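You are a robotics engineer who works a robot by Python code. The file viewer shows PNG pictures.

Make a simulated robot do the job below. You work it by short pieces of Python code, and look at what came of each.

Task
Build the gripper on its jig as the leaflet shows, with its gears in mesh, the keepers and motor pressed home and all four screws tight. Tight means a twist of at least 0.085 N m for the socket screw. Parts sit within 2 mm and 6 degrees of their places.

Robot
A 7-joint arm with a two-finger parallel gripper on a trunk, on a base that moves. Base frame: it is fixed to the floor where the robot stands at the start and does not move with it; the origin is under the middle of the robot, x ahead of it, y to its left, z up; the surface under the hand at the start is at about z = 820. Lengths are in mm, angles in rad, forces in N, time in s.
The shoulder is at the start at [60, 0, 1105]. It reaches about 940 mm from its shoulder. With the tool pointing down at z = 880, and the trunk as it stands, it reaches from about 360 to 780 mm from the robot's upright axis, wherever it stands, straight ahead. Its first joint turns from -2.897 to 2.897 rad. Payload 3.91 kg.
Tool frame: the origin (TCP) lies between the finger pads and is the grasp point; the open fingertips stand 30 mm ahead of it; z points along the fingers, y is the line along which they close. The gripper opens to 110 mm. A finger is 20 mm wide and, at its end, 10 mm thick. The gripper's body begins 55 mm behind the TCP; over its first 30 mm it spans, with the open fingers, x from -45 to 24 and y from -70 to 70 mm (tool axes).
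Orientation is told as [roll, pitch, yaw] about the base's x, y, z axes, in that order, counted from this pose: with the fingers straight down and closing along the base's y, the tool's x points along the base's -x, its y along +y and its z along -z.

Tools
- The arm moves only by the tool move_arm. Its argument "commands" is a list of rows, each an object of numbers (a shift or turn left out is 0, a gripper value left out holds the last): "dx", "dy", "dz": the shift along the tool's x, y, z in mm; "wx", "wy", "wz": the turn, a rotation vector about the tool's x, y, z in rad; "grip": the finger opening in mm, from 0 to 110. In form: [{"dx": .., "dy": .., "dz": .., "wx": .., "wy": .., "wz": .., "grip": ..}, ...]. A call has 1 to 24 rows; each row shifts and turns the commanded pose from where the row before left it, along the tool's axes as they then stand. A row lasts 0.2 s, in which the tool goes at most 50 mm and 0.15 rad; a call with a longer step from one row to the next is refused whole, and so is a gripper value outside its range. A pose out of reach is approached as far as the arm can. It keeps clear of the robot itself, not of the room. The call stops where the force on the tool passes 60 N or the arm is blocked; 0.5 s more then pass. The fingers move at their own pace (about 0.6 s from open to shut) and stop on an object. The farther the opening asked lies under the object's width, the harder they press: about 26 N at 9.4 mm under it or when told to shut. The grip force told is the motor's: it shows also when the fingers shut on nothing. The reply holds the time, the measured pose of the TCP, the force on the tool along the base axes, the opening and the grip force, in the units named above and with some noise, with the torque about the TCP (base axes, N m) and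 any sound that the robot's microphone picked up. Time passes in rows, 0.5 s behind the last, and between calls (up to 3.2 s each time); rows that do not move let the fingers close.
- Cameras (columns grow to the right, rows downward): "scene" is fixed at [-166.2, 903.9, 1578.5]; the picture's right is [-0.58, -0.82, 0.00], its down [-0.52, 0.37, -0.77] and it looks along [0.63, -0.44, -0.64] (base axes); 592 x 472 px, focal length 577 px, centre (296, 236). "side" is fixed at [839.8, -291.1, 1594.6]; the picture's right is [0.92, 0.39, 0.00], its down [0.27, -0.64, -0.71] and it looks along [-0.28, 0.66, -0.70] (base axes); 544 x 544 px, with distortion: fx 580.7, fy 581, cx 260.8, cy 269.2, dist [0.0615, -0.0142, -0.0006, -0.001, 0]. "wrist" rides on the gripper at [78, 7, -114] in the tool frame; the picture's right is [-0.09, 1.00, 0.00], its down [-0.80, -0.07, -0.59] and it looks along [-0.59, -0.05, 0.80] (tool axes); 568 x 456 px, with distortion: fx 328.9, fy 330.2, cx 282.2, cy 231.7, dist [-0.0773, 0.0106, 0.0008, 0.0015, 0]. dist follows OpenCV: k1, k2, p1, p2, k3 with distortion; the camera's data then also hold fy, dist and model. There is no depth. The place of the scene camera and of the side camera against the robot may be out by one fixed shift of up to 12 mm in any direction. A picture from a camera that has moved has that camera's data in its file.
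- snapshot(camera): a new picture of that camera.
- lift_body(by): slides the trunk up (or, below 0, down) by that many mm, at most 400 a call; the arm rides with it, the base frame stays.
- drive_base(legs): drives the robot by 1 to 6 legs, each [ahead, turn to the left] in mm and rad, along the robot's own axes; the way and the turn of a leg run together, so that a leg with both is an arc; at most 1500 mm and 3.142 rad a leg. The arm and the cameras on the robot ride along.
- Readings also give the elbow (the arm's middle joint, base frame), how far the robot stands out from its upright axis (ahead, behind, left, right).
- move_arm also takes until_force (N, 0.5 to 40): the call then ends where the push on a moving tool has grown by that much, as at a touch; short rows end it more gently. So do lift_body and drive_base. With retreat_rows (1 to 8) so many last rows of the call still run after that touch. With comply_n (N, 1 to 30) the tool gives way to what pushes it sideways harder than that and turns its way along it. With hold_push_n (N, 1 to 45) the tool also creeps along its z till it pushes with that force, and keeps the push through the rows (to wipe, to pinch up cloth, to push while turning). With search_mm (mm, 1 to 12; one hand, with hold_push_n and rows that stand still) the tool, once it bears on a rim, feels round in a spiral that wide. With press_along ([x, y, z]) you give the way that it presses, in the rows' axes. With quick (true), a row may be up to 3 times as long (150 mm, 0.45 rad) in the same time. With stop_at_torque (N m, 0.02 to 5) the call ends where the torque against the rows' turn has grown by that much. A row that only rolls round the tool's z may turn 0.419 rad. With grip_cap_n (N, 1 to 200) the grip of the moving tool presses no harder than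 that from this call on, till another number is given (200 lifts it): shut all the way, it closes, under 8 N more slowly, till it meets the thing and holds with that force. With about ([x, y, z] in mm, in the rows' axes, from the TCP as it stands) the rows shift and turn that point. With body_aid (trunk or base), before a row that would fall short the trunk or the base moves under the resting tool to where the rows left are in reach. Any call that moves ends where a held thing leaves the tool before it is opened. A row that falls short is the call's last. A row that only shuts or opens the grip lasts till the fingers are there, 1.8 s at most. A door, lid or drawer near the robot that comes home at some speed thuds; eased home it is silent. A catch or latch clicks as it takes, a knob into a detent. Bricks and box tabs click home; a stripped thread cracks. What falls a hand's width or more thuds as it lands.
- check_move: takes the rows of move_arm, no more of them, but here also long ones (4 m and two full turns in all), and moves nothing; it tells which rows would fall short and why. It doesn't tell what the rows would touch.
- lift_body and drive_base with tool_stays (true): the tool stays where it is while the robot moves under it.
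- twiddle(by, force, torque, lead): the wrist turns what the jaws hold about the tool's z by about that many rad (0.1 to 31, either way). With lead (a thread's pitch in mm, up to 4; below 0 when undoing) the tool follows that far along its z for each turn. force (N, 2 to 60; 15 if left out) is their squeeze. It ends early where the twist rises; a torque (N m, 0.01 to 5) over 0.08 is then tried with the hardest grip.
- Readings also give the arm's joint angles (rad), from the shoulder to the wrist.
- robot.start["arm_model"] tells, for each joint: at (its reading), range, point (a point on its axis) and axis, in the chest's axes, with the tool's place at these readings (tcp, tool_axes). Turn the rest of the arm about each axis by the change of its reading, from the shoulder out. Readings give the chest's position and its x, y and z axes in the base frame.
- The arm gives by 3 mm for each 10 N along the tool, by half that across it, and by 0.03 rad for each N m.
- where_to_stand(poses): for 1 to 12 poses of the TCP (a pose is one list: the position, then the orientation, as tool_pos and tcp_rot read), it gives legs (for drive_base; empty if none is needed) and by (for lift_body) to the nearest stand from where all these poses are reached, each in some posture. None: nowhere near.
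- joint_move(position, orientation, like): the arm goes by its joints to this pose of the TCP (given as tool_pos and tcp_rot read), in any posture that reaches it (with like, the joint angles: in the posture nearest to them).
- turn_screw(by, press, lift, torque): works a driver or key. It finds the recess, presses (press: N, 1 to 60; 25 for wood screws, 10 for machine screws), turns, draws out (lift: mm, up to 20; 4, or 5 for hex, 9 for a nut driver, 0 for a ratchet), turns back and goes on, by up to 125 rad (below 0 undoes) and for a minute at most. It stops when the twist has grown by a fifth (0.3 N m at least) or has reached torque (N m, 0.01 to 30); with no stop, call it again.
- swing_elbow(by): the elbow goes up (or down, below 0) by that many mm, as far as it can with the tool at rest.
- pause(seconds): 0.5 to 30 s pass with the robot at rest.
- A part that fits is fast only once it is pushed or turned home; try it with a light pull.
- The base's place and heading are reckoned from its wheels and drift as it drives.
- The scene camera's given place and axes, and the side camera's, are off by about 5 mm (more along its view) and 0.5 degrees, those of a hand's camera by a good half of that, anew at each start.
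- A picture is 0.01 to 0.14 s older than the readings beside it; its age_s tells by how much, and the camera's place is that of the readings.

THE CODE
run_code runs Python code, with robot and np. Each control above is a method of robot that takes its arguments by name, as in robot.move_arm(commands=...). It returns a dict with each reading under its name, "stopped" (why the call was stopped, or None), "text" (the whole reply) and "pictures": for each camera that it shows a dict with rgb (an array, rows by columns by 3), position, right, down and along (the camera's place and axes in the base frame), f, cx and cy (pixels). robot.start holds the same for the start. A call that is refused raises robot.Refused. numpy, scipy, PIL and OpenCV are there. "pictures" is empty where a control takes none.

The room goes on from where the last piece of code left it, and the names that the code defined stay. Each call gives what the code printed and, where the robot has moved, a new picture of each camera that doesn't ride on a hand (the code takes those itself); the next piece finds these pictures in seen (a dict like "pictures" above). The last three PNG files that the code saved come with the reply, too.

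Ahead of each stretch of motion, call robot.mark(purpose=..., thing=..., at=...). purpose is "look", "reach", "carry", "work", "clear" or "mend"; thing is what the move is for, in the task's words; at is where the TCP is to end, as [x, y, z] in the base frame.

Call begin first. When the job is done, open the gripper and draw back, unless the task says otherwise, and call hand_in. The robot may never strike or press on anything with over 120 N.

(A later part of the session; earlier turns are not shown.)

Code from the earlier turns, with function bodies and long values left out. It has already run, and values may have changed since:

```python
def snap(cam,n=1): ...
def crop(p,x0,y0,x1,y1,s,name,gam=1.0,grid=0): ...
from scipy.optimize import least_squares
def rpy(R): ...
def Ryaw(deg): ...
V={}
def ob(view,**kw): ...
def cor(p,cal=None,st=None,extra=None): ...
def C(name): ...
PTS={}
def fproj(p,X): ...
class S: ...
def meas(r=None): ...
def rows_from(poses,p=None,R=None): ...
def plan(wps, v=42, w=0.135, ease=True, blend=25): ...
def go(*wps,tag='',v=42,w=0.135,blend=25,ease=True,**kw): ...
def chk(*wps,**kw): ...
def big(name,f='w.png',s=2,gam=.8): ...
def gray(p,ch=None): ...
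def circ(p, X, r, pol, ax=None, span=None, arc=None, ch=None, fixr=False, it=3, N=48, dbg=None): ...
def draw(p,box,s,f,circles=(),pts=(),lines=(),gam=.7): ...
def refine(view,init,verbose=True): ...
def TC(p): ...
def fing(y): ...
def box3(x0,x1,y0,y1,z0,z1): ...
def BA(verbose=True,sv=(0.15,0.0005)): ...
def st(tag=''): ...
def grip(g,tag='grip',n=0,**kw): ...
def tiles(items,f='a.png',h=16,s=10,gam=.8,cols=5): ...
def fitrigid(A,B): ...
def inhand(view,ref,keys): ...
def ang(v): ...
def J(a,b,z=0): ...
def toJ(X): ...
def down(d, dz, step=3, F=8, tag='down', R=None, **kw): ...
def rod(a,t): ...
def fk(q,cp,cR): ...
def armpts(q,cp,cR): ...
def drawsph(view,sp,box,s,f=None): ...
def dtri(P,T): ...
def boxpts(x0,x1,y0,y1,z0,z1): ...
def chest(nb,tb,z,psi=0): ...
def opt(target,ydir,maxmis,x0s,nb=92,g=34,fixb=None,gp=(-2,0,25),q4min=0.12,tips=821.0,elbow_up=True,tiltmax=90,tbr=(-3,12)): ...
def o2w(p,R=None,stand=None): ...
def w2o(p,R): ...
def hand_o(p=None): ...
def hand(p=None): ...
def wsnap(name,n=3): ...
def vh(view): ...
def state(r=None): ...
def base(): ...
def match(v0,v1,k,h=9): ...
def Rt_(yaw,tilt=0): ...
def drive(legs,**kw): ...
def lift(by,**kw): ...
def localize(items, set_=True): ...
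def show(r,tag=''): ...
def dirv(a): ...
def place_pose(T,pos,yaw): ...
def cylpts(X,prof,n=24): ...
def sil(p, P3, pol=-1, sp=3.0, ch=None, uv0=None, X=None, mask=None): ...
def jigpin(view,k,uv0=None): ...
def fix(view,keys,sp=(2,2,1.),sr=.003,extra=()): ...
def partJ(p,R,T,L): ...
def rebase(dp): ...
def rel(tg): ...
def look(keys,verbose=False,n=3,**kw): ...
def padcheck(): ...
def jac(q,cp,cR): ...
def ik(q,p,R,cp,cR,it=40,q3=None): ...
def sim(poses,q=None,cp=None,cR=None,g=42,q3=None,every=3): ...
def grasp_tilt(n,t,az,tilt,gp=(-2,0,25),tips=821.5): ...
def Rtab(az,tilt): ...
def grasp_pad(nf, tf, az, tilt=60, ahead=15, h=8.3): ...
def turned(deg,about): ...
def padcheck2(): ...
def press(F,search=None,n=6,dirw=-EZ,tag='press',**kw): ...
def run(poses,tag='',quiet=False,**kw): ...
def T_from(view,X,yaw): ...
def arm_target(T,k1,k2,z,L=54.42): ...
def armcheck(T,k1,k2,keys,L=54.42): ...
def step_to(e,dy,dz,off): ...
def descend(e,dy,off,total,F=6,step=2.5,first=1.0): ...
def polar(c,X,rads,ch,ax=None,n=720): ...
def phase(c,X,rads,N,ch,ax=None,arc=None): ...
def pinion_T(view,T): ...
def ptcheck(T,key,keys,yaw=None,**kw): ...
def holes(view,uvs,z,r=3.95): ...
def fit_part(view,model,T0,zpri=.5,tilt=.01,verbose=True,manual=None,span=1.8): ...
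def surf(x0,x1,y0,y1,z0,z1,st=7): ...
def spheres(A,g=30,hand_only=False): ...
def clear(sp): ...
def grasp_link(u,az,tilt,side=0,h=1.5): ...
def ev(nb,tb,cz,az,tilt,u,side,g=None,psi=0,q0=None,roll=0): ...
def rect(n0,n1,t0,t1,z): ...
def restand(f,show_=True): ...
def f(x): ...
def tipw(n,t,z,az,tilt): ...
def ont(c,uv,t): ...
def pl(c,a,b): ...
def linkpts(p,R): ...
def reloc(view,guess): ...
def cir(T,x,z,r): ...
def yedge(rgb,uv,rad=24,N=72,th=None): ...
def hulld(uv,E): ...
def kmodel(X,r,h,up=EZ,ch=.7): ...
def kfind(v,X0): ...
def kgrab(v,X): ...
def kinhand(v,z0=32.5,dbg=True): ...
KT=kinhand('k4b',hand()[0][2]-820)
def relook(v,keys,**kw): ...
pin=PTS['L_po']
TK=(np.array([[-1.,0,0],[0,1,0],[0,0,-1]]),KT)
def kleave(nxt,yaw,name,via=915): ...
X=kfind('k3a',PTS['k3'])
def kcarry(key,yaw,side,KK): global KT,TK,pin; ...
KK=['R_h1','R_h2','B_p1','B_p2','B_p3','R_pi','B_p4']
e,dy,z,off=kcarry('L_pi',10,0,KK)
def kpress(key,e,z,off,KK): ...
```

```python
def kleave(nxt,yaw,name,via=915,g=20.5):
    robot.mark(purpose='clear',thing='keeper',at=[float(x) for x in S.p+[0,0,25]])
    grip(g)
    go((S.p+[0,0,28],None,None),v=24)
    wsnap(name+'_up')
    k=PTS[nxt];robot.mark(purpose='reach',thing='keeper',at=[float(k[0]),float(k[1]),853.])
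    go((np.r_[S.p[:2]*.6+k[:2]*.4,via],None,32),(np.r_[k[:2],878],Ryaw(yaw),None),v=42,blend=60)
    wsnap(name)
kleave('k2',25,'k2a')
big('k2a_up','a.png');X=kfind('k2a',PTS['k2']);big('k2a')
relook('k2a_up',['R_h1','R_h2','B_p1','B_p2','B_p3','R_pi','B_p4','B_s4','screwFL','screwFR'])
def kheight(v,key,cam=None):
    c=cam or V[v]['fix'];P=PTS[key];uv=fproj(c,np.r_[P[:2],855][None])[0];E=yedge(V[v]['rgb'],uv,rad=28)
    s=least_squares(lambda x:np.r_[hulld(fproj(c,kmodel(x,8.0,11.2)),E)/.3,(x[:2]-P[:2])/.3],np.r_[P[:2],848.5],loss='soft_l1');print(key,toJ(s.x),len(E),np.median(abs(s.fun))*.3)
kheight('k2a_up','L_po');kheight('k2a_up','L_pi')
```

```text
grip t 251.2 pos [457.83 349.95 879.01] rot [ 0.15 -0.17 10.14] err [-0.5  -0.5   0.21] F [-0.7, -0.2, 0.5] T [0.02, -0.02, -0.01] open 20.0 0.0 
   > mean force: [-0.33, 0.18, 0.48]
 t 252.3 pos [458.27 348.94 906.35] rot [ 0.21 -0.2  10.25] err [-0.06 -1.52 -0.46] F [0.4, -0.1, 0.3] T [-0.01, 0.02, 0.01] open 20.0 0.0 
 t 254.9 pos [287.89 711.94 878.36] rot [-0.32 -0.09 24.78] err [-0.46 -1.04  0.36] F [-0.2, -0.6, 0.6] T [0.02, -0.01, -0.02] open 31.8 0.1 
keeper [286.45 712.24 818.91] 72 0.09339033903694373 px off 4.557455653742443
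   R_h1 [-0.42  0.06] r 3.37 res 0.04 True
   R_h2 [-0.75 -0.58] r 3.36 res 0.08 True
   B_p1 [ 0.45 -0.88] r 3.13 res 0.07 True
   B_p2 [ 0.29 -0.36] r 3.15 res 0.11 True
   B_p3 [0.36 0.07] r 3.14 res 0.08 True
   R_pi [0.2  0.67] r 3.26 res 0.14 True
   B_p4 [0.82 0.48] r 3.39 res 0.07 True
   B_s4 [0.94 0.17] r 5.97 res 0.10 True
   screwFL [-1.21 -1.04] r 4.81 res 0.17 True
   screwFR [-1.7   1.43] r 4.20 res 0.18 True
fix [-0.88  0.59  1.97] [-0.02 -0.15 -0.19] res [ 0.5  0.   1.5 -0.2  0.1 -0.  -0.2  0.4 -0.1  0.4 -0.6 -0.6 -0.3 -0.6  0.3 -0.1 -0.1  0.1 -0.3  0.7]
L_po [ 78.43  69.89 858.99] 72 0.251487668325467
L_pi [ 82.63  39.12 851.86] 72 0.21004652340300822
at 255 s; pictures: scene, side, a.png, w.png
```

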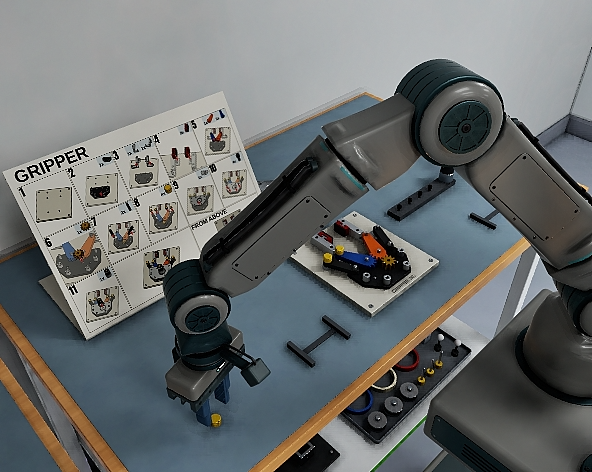

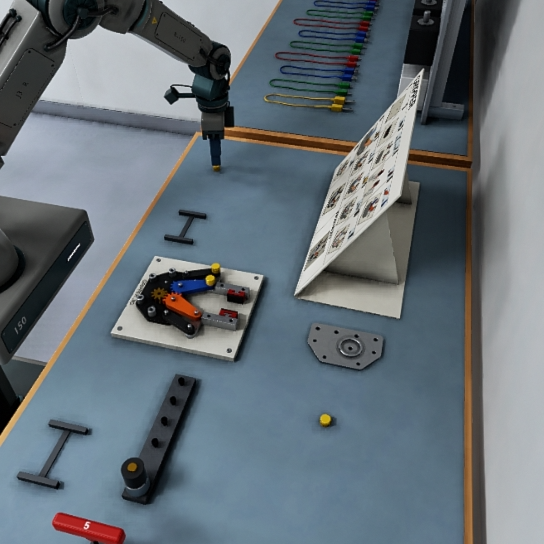

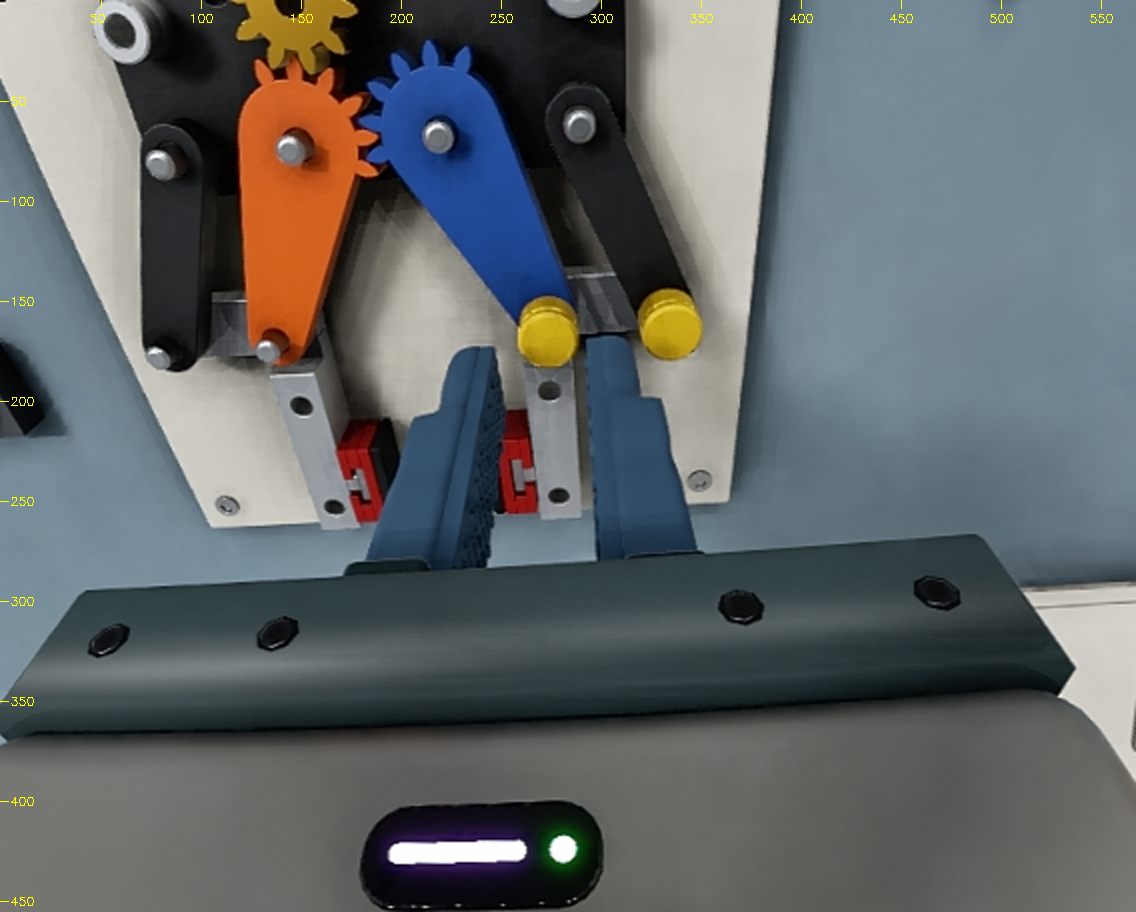

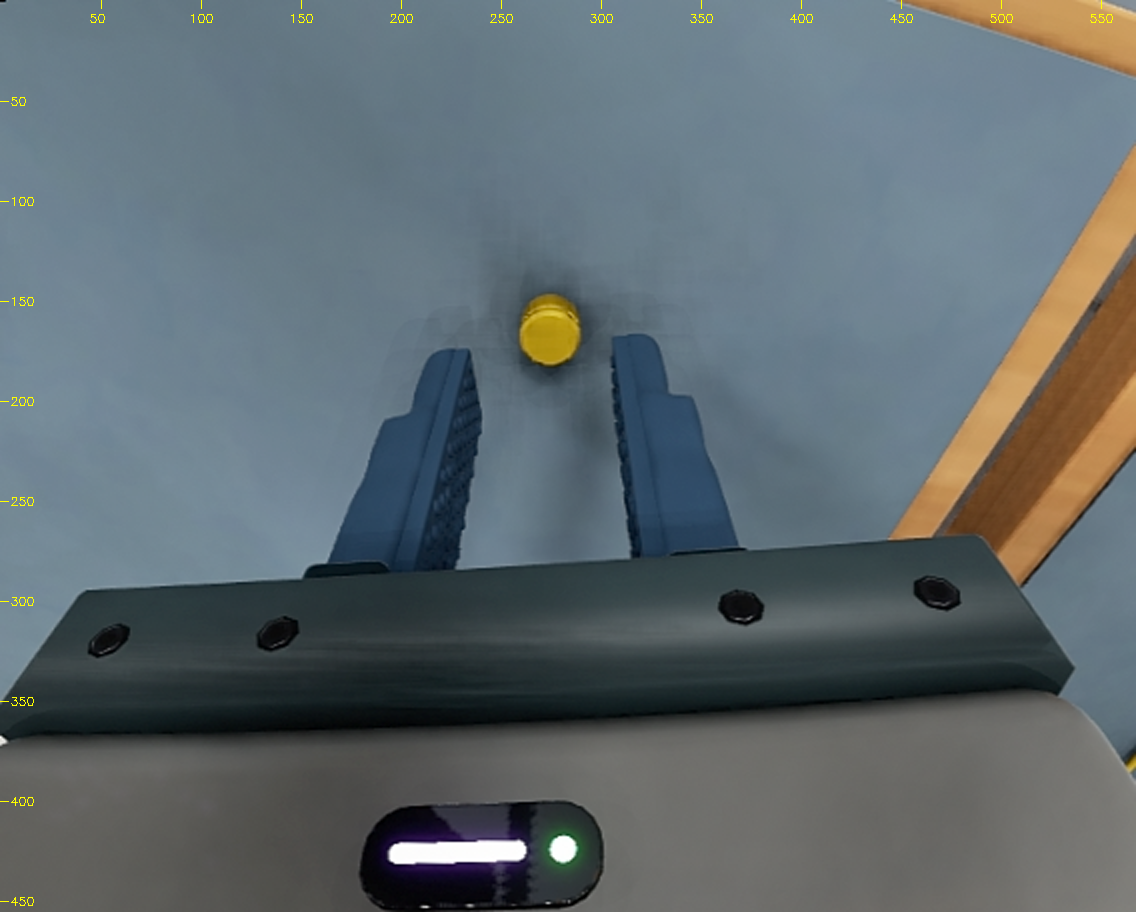

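```python
def kheight(v,key,cam=None,rad=28):
    c=cam or V[v]['fix'];P=PTS[key];uv=fproj(c,np.r_[P[:2],855][None])[0];E=yedge(V[v]['rgb'],uv,rad=rad)
    s=least_squares(lambda x:np.r_[(hulld(fproj(c,kmodel(x[:3],8.0,11.2)),E)-x[3])/.3,(x[:2]-P[:2])/.05],np.r_[P[:2],848.5,0],loss='soft_l1');print(key,toJ(s.x[:3]),s.x[3],len(E),np.median(abs(s.fun))*.3)
kheight('k2a_up','L_po');kheight('k2a_up','L_pi')
def kgrab(v,X):
    hp,hR=vh(v);tg=S.p+(np.r_[X[:2],853]-hp);tg[2]=.5*tg[2]+.5*853
    go((np.r_[tg[:2],(S.p[2]+tg[2])/2],None,None),(tg,None,None),v=16,blend=10,tag='dn')
    grip(0)
kgrab('k2a',X)
KK=['L_h1','L_h2','B_p1','B_p2','B_p3','R_po','B_p4']
e,dy,z,off=kcarry('R_pi',8,0,KK);big(S.v)
```

```text
L_po [ 83.4   71.46 848.52] 1.2191010435854361 72 0.23533988027845631
L_pi [ 83.7   39.02 849.64] 0.283871841708467 72 0.22304805233399982
dn t 256.0 pos [287.23 714.11 853.47] rot [-0.22 -0.03 24.89] err [0.32 0.83 0.65] F [0.0, 0.3, 0.1] T [0.03, 0.0, 0.0] open 31.8 0.0 
grip t 256.5 pos [287.42 714.   854.24] rot [-0.24 -0.15 24.75] err [0.51 0.72 1.42] F [-0.8, -0.1, -0.6] T [0.02, 0.02, 0.01] open 14.9 25.5 
   > mean force: [0.2, 0.33, -0.19]
in hand [ 1.33  0.1  34.03] 30 0.10273639793651057
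 t 259.9 pos [465.15 270.58 895.77] rot [-0.06 -0.2   8.06] err [-4.69 -2.75  0.74] F [0.6, 0.6, 0.2] T [0.04, 0.0, -0.02] open 14.9 26.4 
fix [ 1.58  1.53 -1.07] [-0.01  0.6  -0.38] res [-0.2 -0.4  0.  -0.3  0.7  0.1 -0.2  0.6 -0.2  0.4 -0.1  0.   0.  -0.8]
part [ 80.41 -39.64 860.68] e [3.49 0.74] dyaw 0.00
at 260 s; pictures: scene, side, a.png, w.png
```

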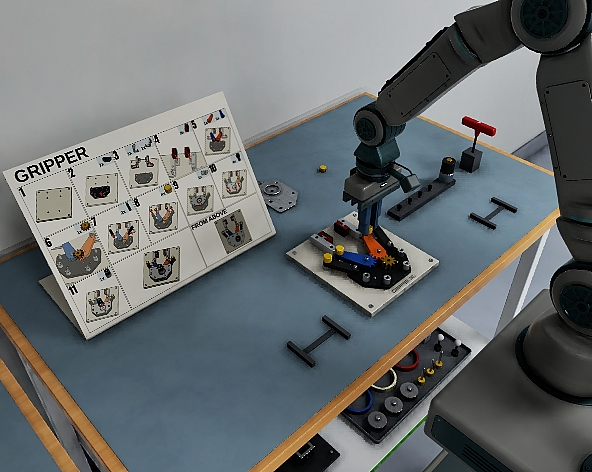

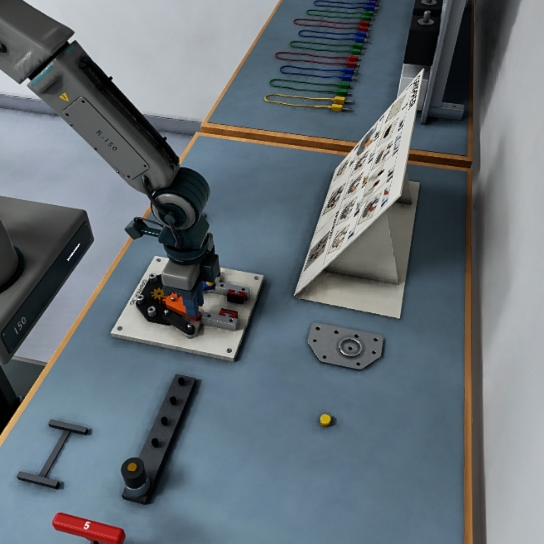

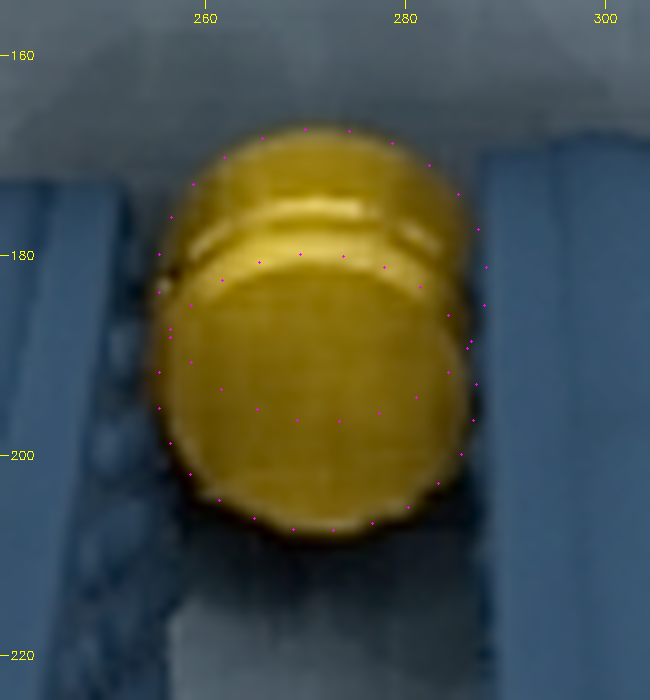

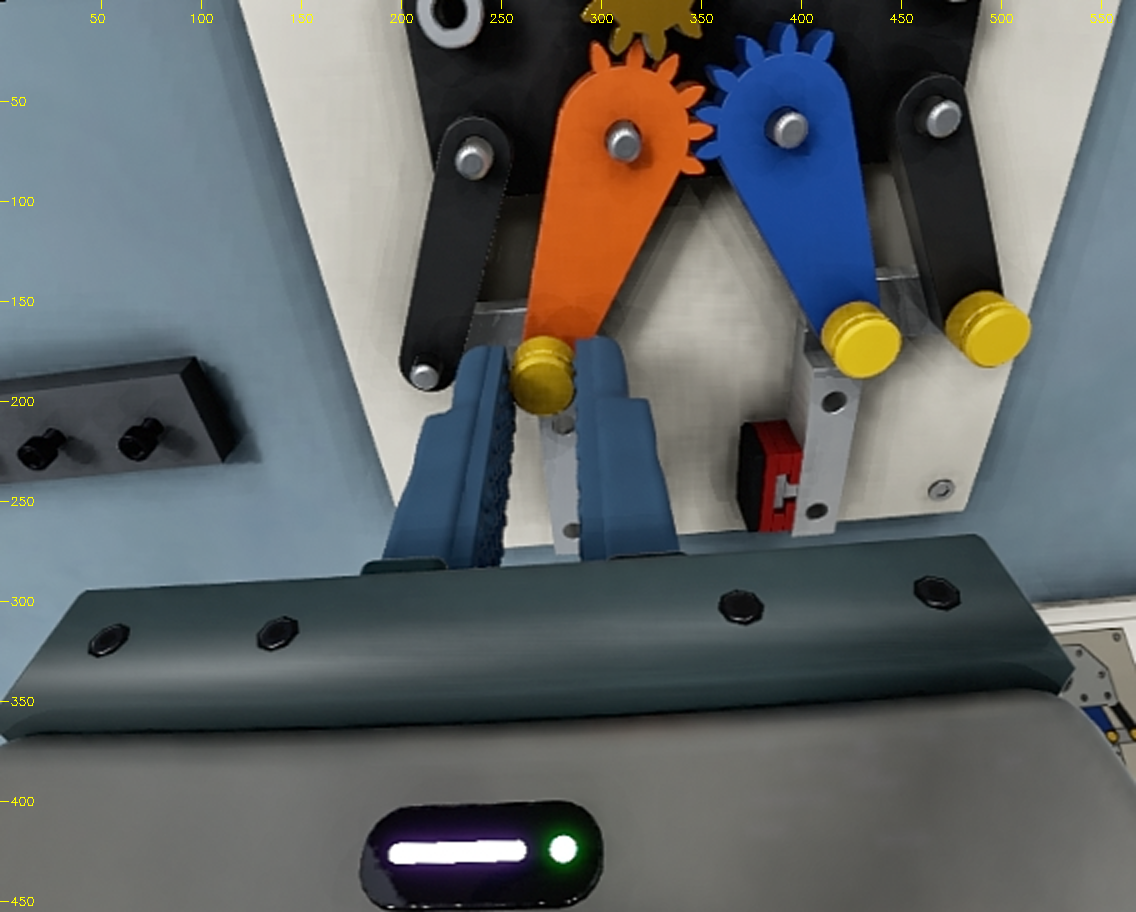

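```python
r=kpress('R_pi',e,z-.7,off,KK)
```

```text
align t 260.5 pos [471.44 273.88 892.67] rot [-0.04 -0.26  7.89] err [-1.73 -0.7  -0.18] F [0.7, -0.7, -0.9] T [-0.01, 0.0, 0.02] open 14.9 25.8 
fix [ 0.43 -0.    1.09] [-0.09  0.53 -0.2 ] res [-0.2 -0.5  0.1 -0.2  0.6  0.  -0.1  0.6 -0.1  0.3 -0.   0.3 -0.1 -1.1]
part [ 85.84 -38.69 859.73] e [-1.94 -0.21] dyaw 0.00
align t 261.1 pos [468.83 274.16 891.86] rot [-0.01 -0.12  8.02] err [-2.74  0.   -0.99] F [0.1, 0.2, 0.1] T [-0.01, 0.0, -0.02] open 14.9 26.2 
fix [1.56 0.03 1.28] [-0.12  0.46 -0.32] res [-0.4 -0.4  0.1 -0.2  0.4  0.2  0.2  0.1 -0.5  0.5 -0.1  0.4  0.1 -1. ]
part [ 84.38 -38.16 859.12] e [-0.48 -0.74] dyaw 0.00
press t 263.7 pos [469.16 272.36 884.46] rot [-0.2   0.56  7.99] err [-2.74  0.   -0.99] F [-4.5, -1.4, 2.1] T [-0.04, 0.1, -0.01] open 14.9 25.9 STOP: stopped in row 6: it sank and bears again, or is held from two sides; the commanded pose is now the measured one
   > mean force: [-1.33, -0.36, 7.46]
   > the tool went since the first touch: [-0.4, -0.6, -5.4]
   > heard: snap
fix [0.41 1.4  0.53] [ 0.09  0.55 -0.24] res [-0.3 -0.3  0.1 -0.1  0.7 -0.  -0.1  0.5 -0.3  0.3 -0.  -0.1  0.  -0.4]
part [ 83.05 -38.45 850.99] e [ 0.85 -0.45] dyaw 0.00
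at 264 s; pictures: scene, side, w.png
```

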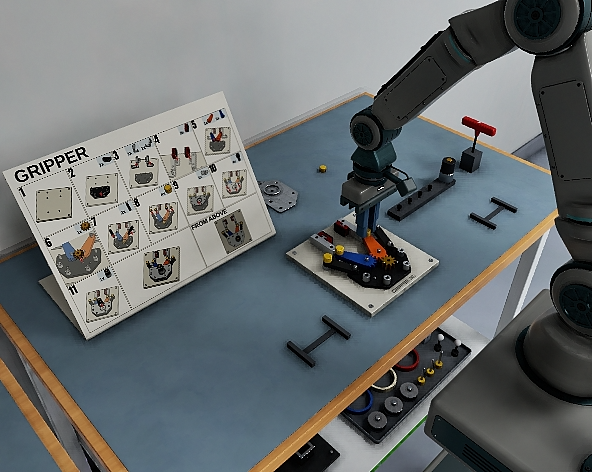

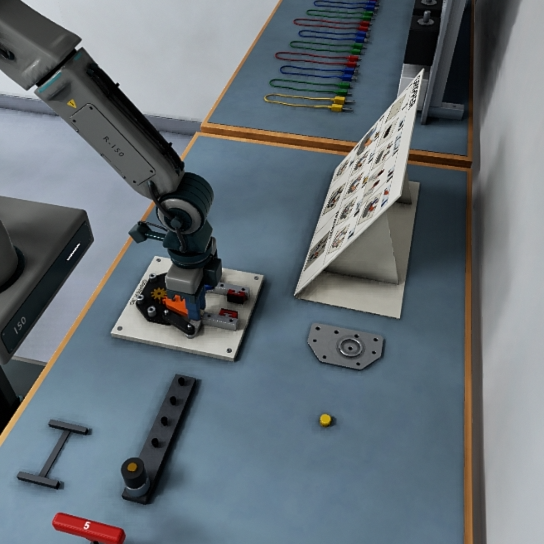

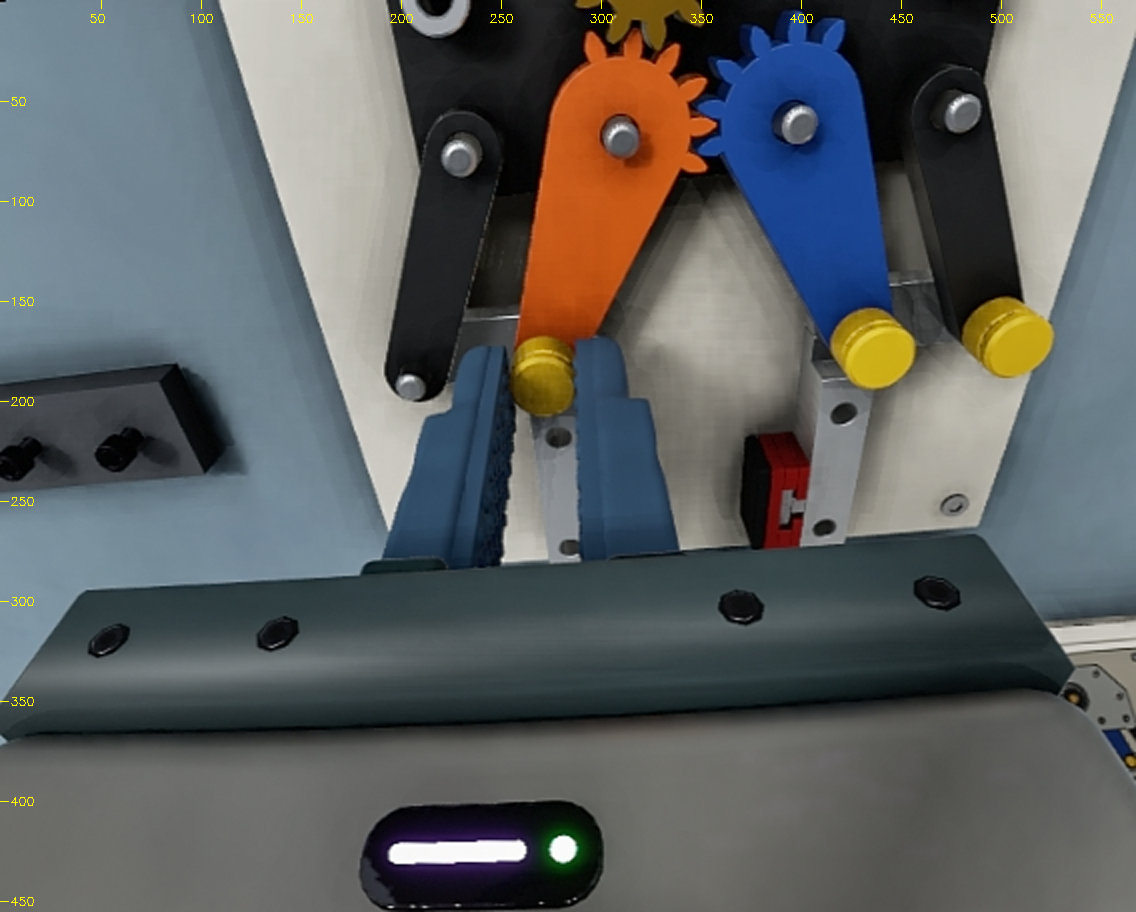

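```python
kleave('k1',3,'k1a',via=905)
big('k1a_up','a.png');X=kfind('k1a',PTS['k1']);big('k1a')
relook('k1a_up',['L_h1','L_h2','B_p1','B_p2','B_p3','R_po','B_p4','screwFL'])
for k in('L_po','L_pi','R_pi'):kheight('k1a_up',k)
```

```text
grip t 264.7 pos [469.18 272.48 884.54] rot [-0.22  0.51  8.02] err [0.02 0.12 0.08] F [0.2, -0.7, 0.0] T [0.02, 0.02, 0.0] open 19.9 0.1 
   > mean force: [-0.54, 0.04, 0.23]
 t 265.7 pos [470.36 273.48 911.51] rot [-0.25  0.46  8.05] err [ 1.2   1.13 -0.95] F [-0.3, -1.1, -0.7] T [0.02, -0.01, -0.02] open 19.9 0.0 
 t 267.6 pos [735.26 179.01 876.51] rot [-0.11  0.    3.32] err [ 0.53  1.85 -1.49] F [0.4, 0.5, 0.0] T [0.03, 0.03, 0.02] open 32.1 0.1 
keeper [735.44 176.3  819.09] 72 0.15418805781258985 px off 1.3899678210914845
   L_h1 [-0.23 -1.61] r 3.32 res 0.07 True
   L_h2 [-0.18 -1.44] r 3.36 res 0.11 True
   B_p1 [-0.08 -2.61] r 3.45 res 0.08 True
   B_p2 [-0.06 -2.25] r 3.31 res 0.13 True
   B_p3 [ 0.04 -1.7 ] r 3.13 res 0.06 True
   R_po [ 0.16 -1.23] r 3.46 res 0.08 True
   B_p4 [ 0.53 -1.17] r 3.20 res 0.13 True
   screwFL [-0.73 -1.45] r 4.88 res 0.16 True
fix [-0.06  1.37  1.07] [-0.01  0.42 -0.32] res [-0.1 -0.3  0.1 -0.3  0.4  0.   0.3  0.3 -0.2  0.4  0.2  0.  -0.6 -0.4 -0.2  0.2]
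L_po [ 83.34  71.48 849.71] 0.9683616757291071 72 0.27267025744993934
L_pi [ 83.59  39.13 850.95] 0.619044001229371 72 0.24669062407954812
R_pi [ 83.91 -38.83 847.56] 1.6726137406900763 54 0.4250374593717253
at 268 s; pictures: scene, side, a.png, w.png
```

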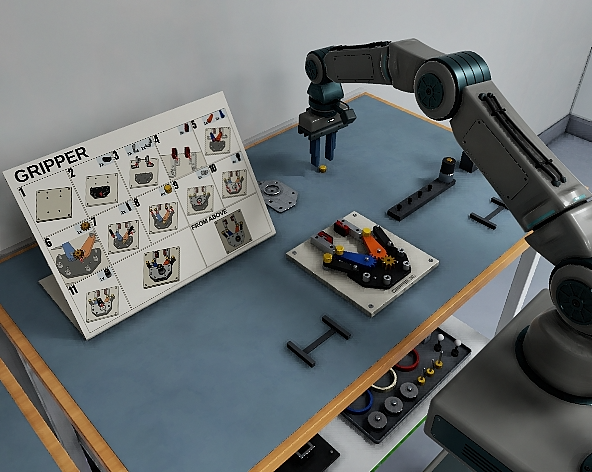

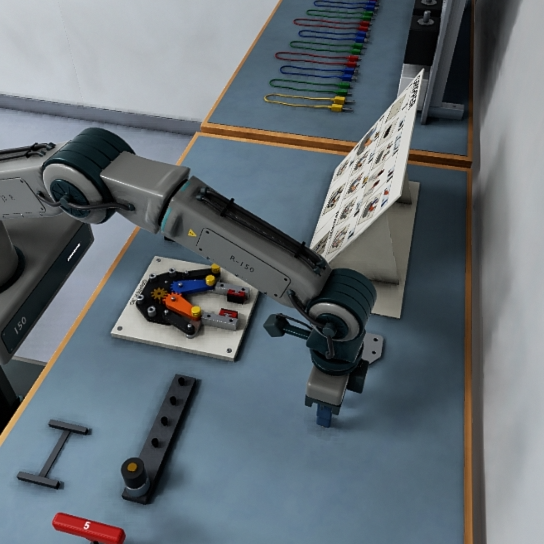

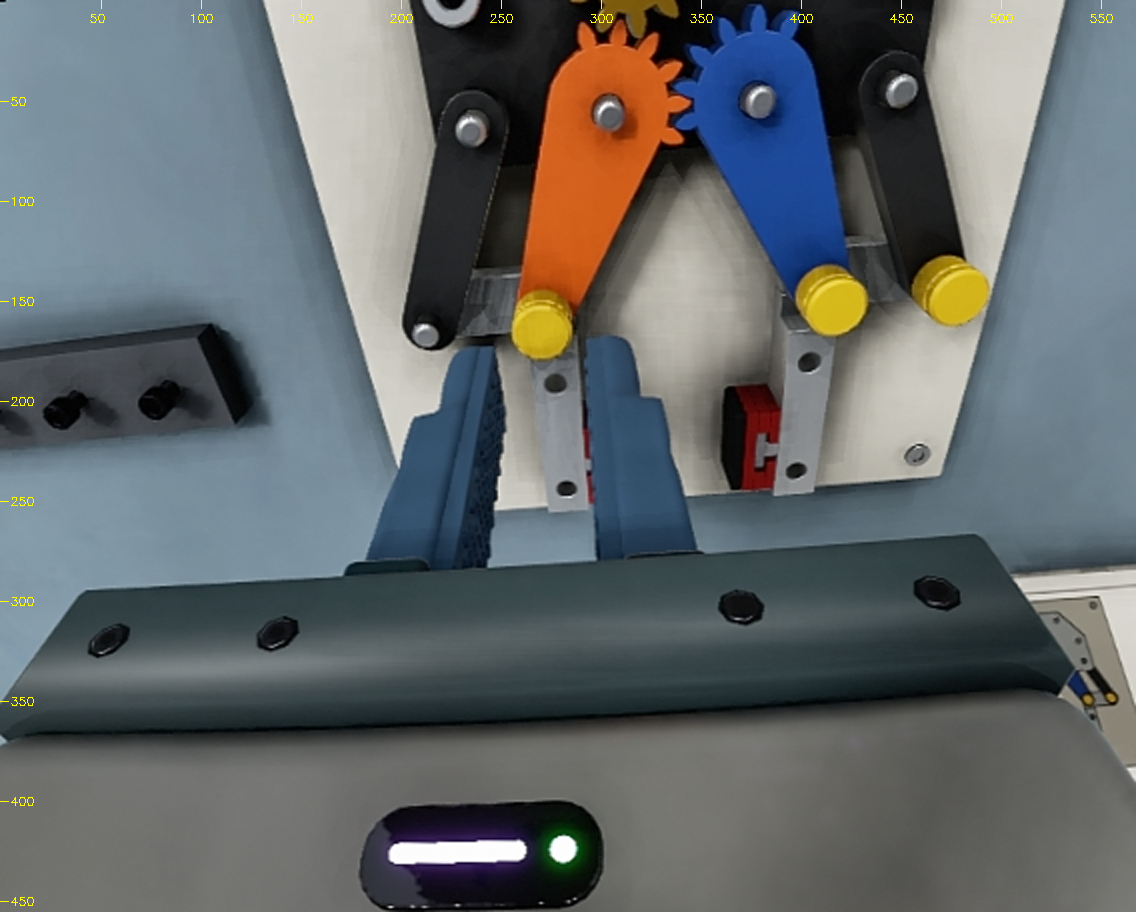

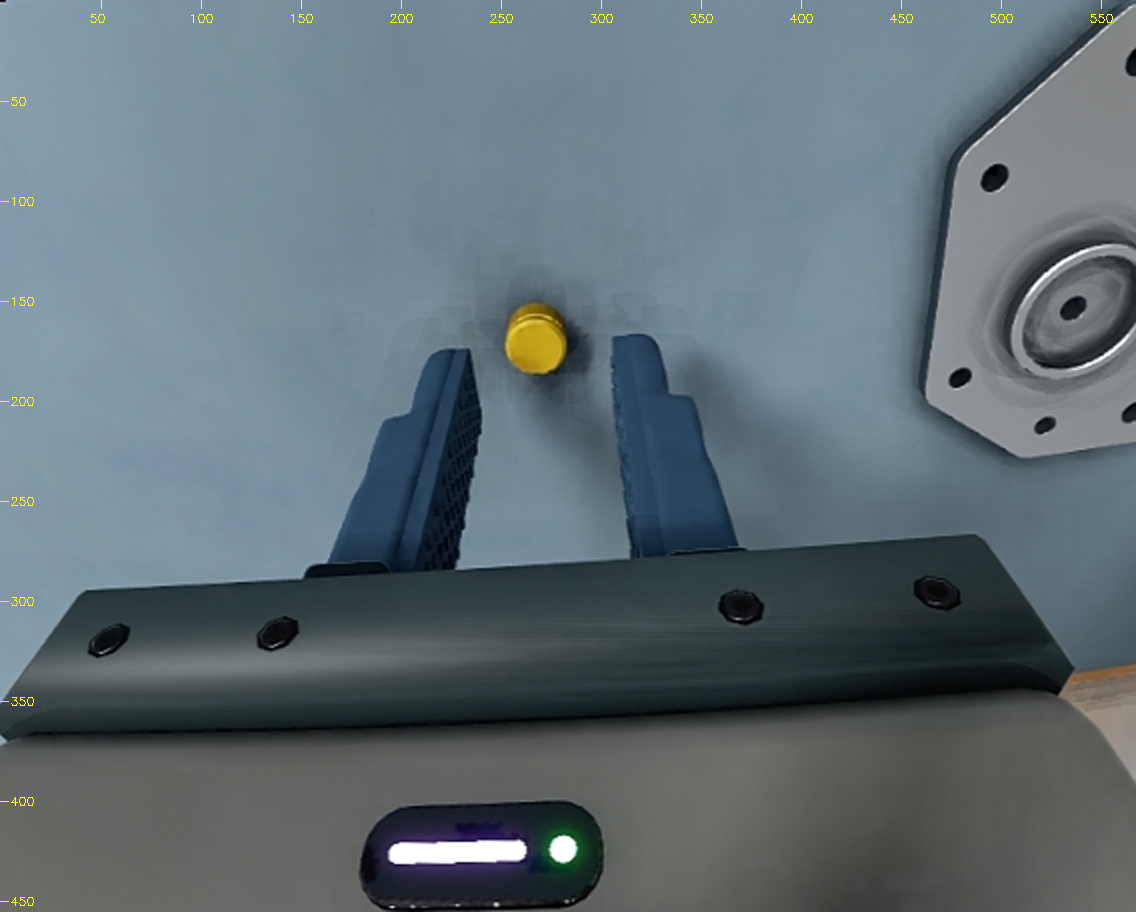

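```python
kgrab('k1a',X)
wsnap('cov0')
KK=['L_h1','L_h2','B_p1','B_p2','B_p3','R_h1','R_h2','B_p4']
e,dy,z,off=kcarry('R_po',5,0,KK);big(S.v)
```

```text
dn t 268.7 pos [737.57 177.04 854.81] rot [-0.19 -0.28  3.35] err [2.65 2.59 1.06] F [0.1, 0.3, 0.5] T [0.03, -0.02, 0.0] open 32.1 0.1 
grip t 269.2 pos [737.81 177.15 853.88] rot [-0.07 -0.13  2.75] err [2.89 2.7  0.13] F [-0.2, 0.5, -0.6] T [0.0, 0.01, 0.02] open 14.8 25.8 
   > mean force: [-0.55, 0.05, -0.53]
in hand [ 2.08 -0.16 33.13] 30 0.0870914499172386
 t 271.5 pos [475.17 242.42 892.72] rot [ 0.14 -0.46  5.2 ] err [ 0.1   0.87 -1.41] F [-0.2, -0.7, -0.1] T [-0.02, 0.0, -0.03] open 14.8 25.9 
fix [0.02 0.05 1.24] [-0.06  0.46 -0.22] res [-0.5 -0.4 -0.2 -0.2  1.1 -0.1 -0.1  0.6 -0.1  0.2 -0.3  0.   0.6  0.4 -0.  -0.4]
part [ 83.86 -70.28 860.83] e [-0.26 -0.97] dyaw 0.00
at 271 s; pictures: scene, side, a.png, w.png
```

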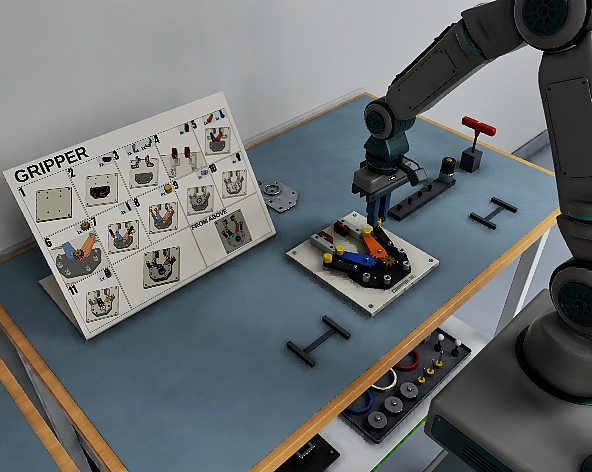

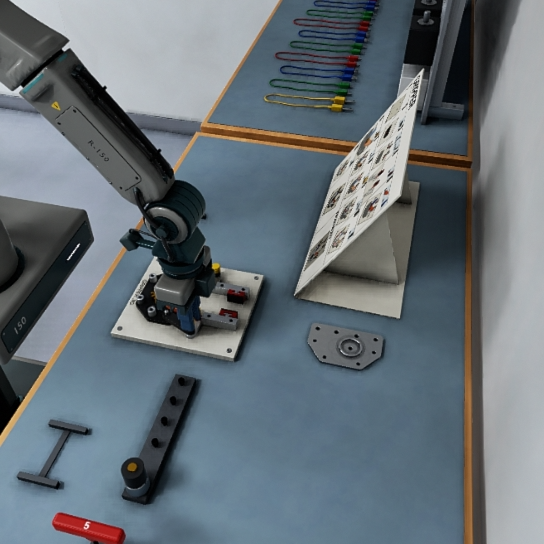

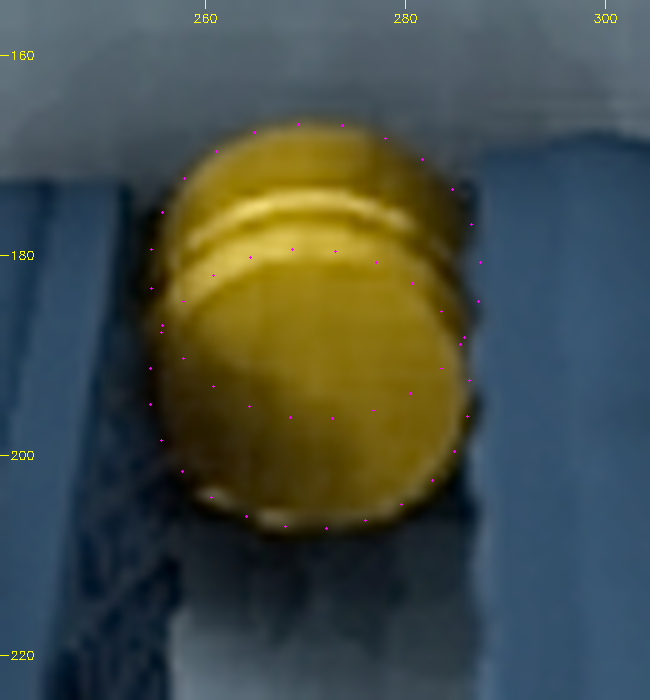

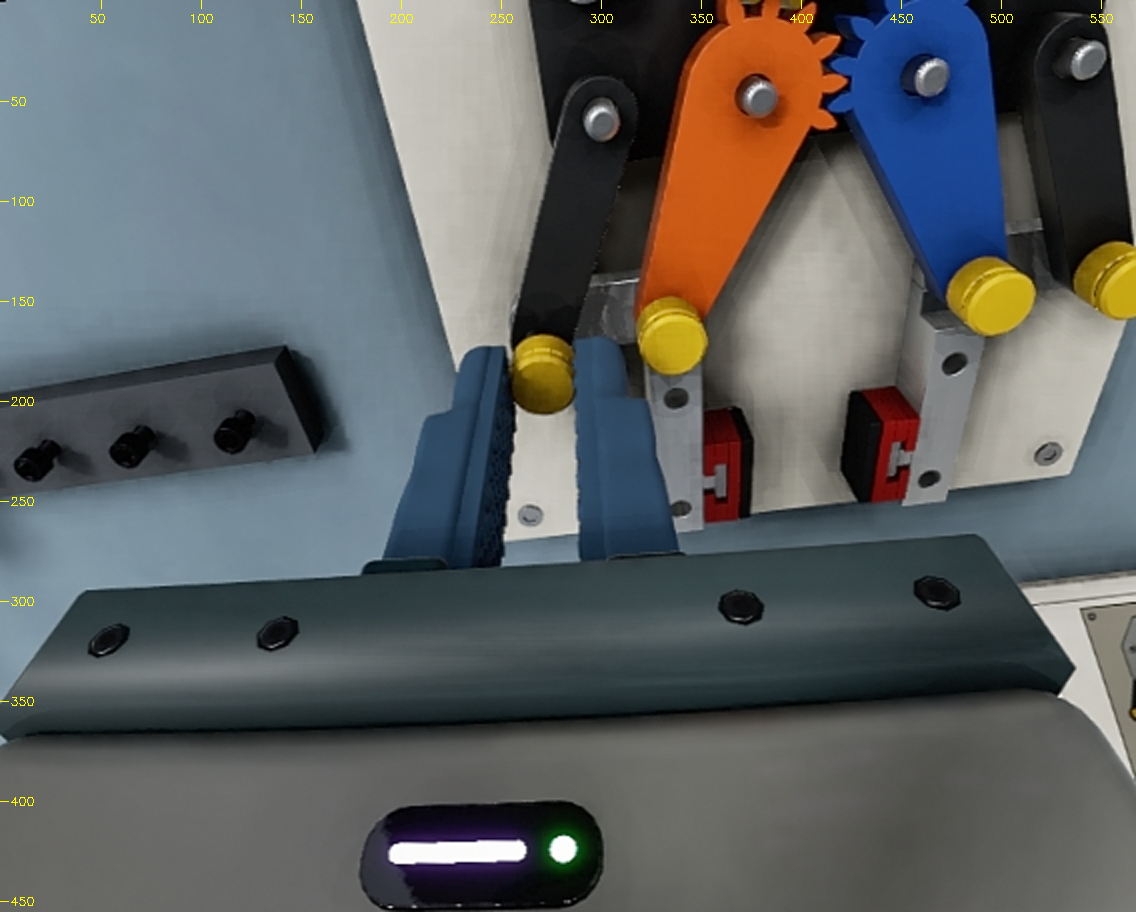

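```python
r=kpress('R_po',e,z-.7,off,KK)
```

```text
align t 272.1 pos [476.63 239.62 891.16] rot [ 0.07 -0.41  5.22] err [ 1.67 -0.93 -0.63] F [0.1, -0.2, -0.6] T [0.01, -0.03, 0.04] open 14.8 26.1 
fix [-0.43  2.21  0.74] [-0.13  0.53 -0.32] res [-0.6 -0.5 -0.2 -0.1  0.9 -0.1 -0.4  0.7  1.   0.1 -0.4  0.1  0.7  0.2 -0.3 -0.3]
part [ 84.68 -71.13 858.78] e [-1.08 -0.12] dyaw 0.00
press t 275.3 pos [475.9  240.21 883.82] rot [0.01 0.21 5.3 ] err [ 1.67 -0.93 -0.63] F [-3.4, 0.1, 3.2] T [-0.03, 0.05, 0.0] open 14.8 26.5 STOP: stopped in row 6: it sank and bears again, or is held from two sides; the commanded pose is now the measured one
   > mean force: [-1.19, -0.51, 7.87]
   > the tool went since the first touch: [-0.7, -1.1, -6.6]
   > heard: snap
fix [-0.39  0.31  0.56] [-0.11  0.53 -0.39] res [-0.7 -0.4 -0.2 -0.2  0.9 -0.1 -0.3  0.4  0.3  0.4  0.8 -0.1 -0.1  0.4 -0.4 -0.6]
part [ 83.45 -72.32 851.28] e [0.15 1.07] dyaw 0.00
at 275 s; pictures: scene, side, w.png
```

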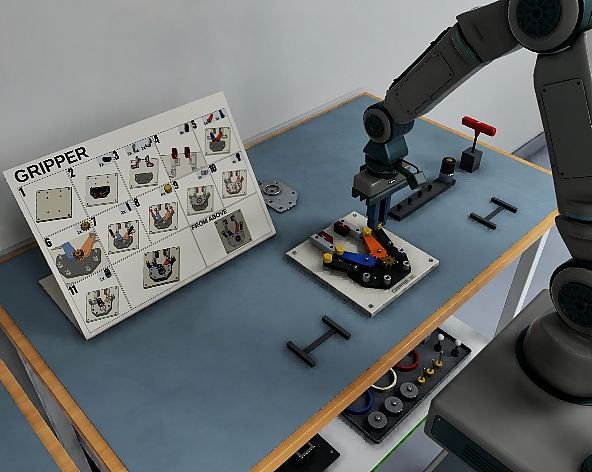

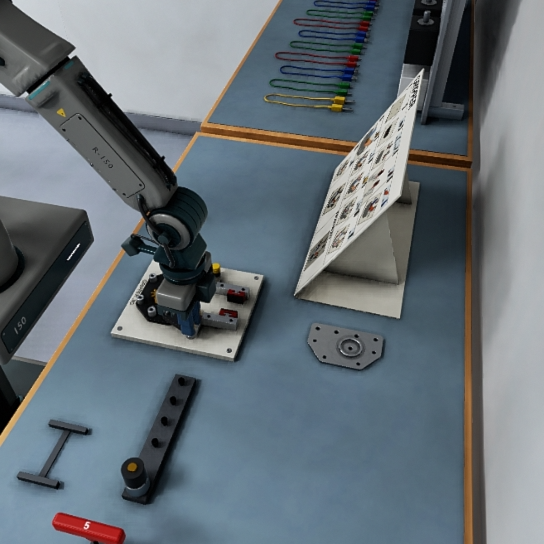

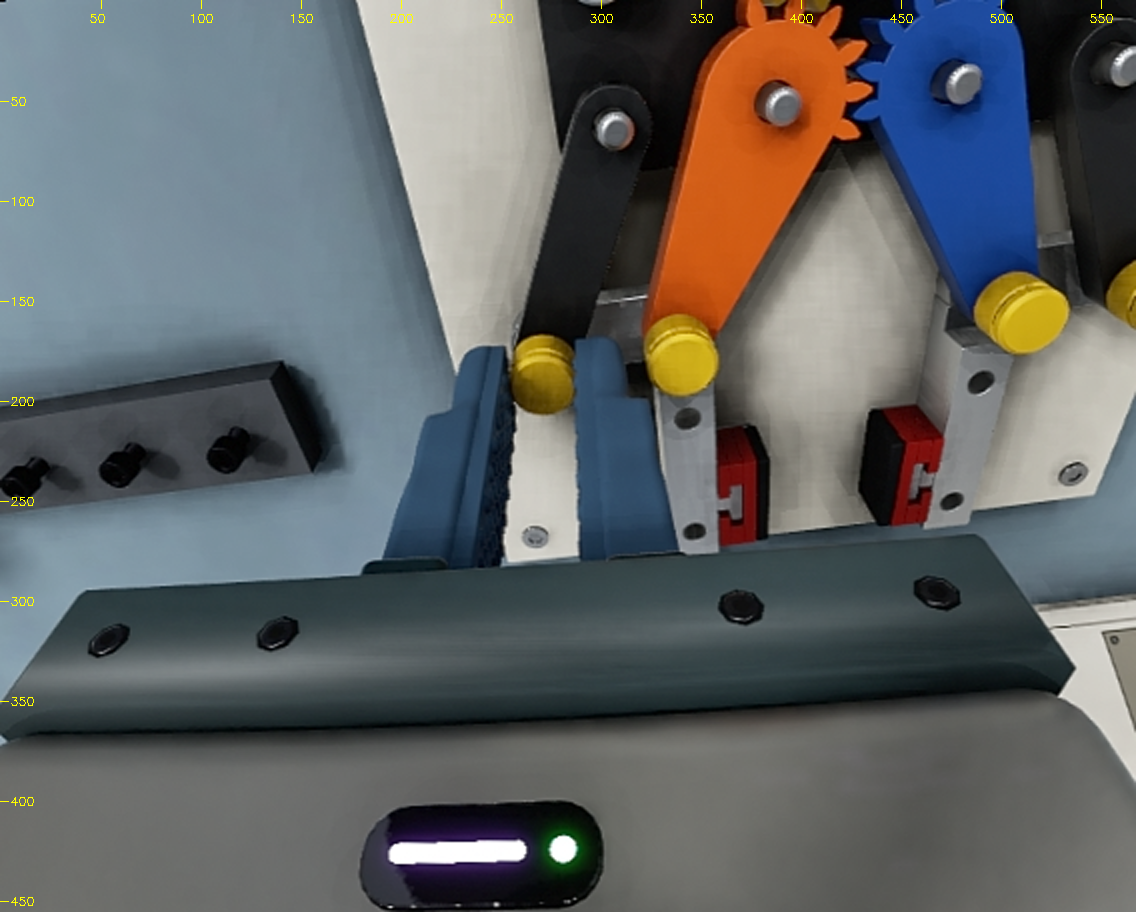

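```python
views=[v for v in V if 'fix' in V[v] and V[v]['stand']==S.stand];print(views)
def kmulti(key,vs):
    P=PTS[key];D=[]
    for v in vs:
        c=V[v]['fix'];uv=fproj(c,np.r_[P[:2],856][None])[0]
        if not(25<uv[0]<540):continue
        E=yedge(V[v]['rgb'],uv,rad=30)
        if key[0]=='R' and key=='R_pi':E=E[E[:,1]>uv[1]-4]
        D.append((c,E))
    s=least_squares(lambda x:np.concatenate([(hulld(fproj(c,kmodel(x[:3],8.0,11.2)),E)-x[3+i])/.3 for i,(c,E) in enumerate(D)]),np.r_[P[:2],848.5,np.zeros(len(D))],loss='soft_l1');print(key,len(D),toJ(s.x[:3]),s.x[3:],np.median(abs(s.fun))*.3)
i0=views.index('k2a_up')
kmulti('L_po',views[i0:]);kmulti('L_pi',views[i0:])
v=views[-2];c=V[v]['fix']
draw(c,(450,110,568,200),9,'a.png',circles=[(np.r_[PTS[k][:2],z],r) for k in('L_pi','L_po') for z,r in((848,8),(859.2,7.3))])
p=snap('scene',5);crop(p,310,225,370,275,16,'b.png',.8,10)
```

```text
['W126', 'W127', 'W128', 'L2done', 'W129', 'W130', 'W131', 'W132', 'W133', 'W134', 'W135', 'W136', 'k2a_up', 'W137', 'W138', 'W139', 'W140', 'k1a_up', 'W141', 'W142', 'W143']
L_po 6 [ 83.13  71.29 849.91] [1.03 0.85 0.9  0.88 0.8  1.01] 0.31985337822181514
L_pi 9 [ 83.54  39.17 850.57] [0.37 0.54 0.56 0.56 0.55 0.57 0.56 0.53 0.53] 0.20677789079671838
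at 275 s; pictures: a.png, b.png
```

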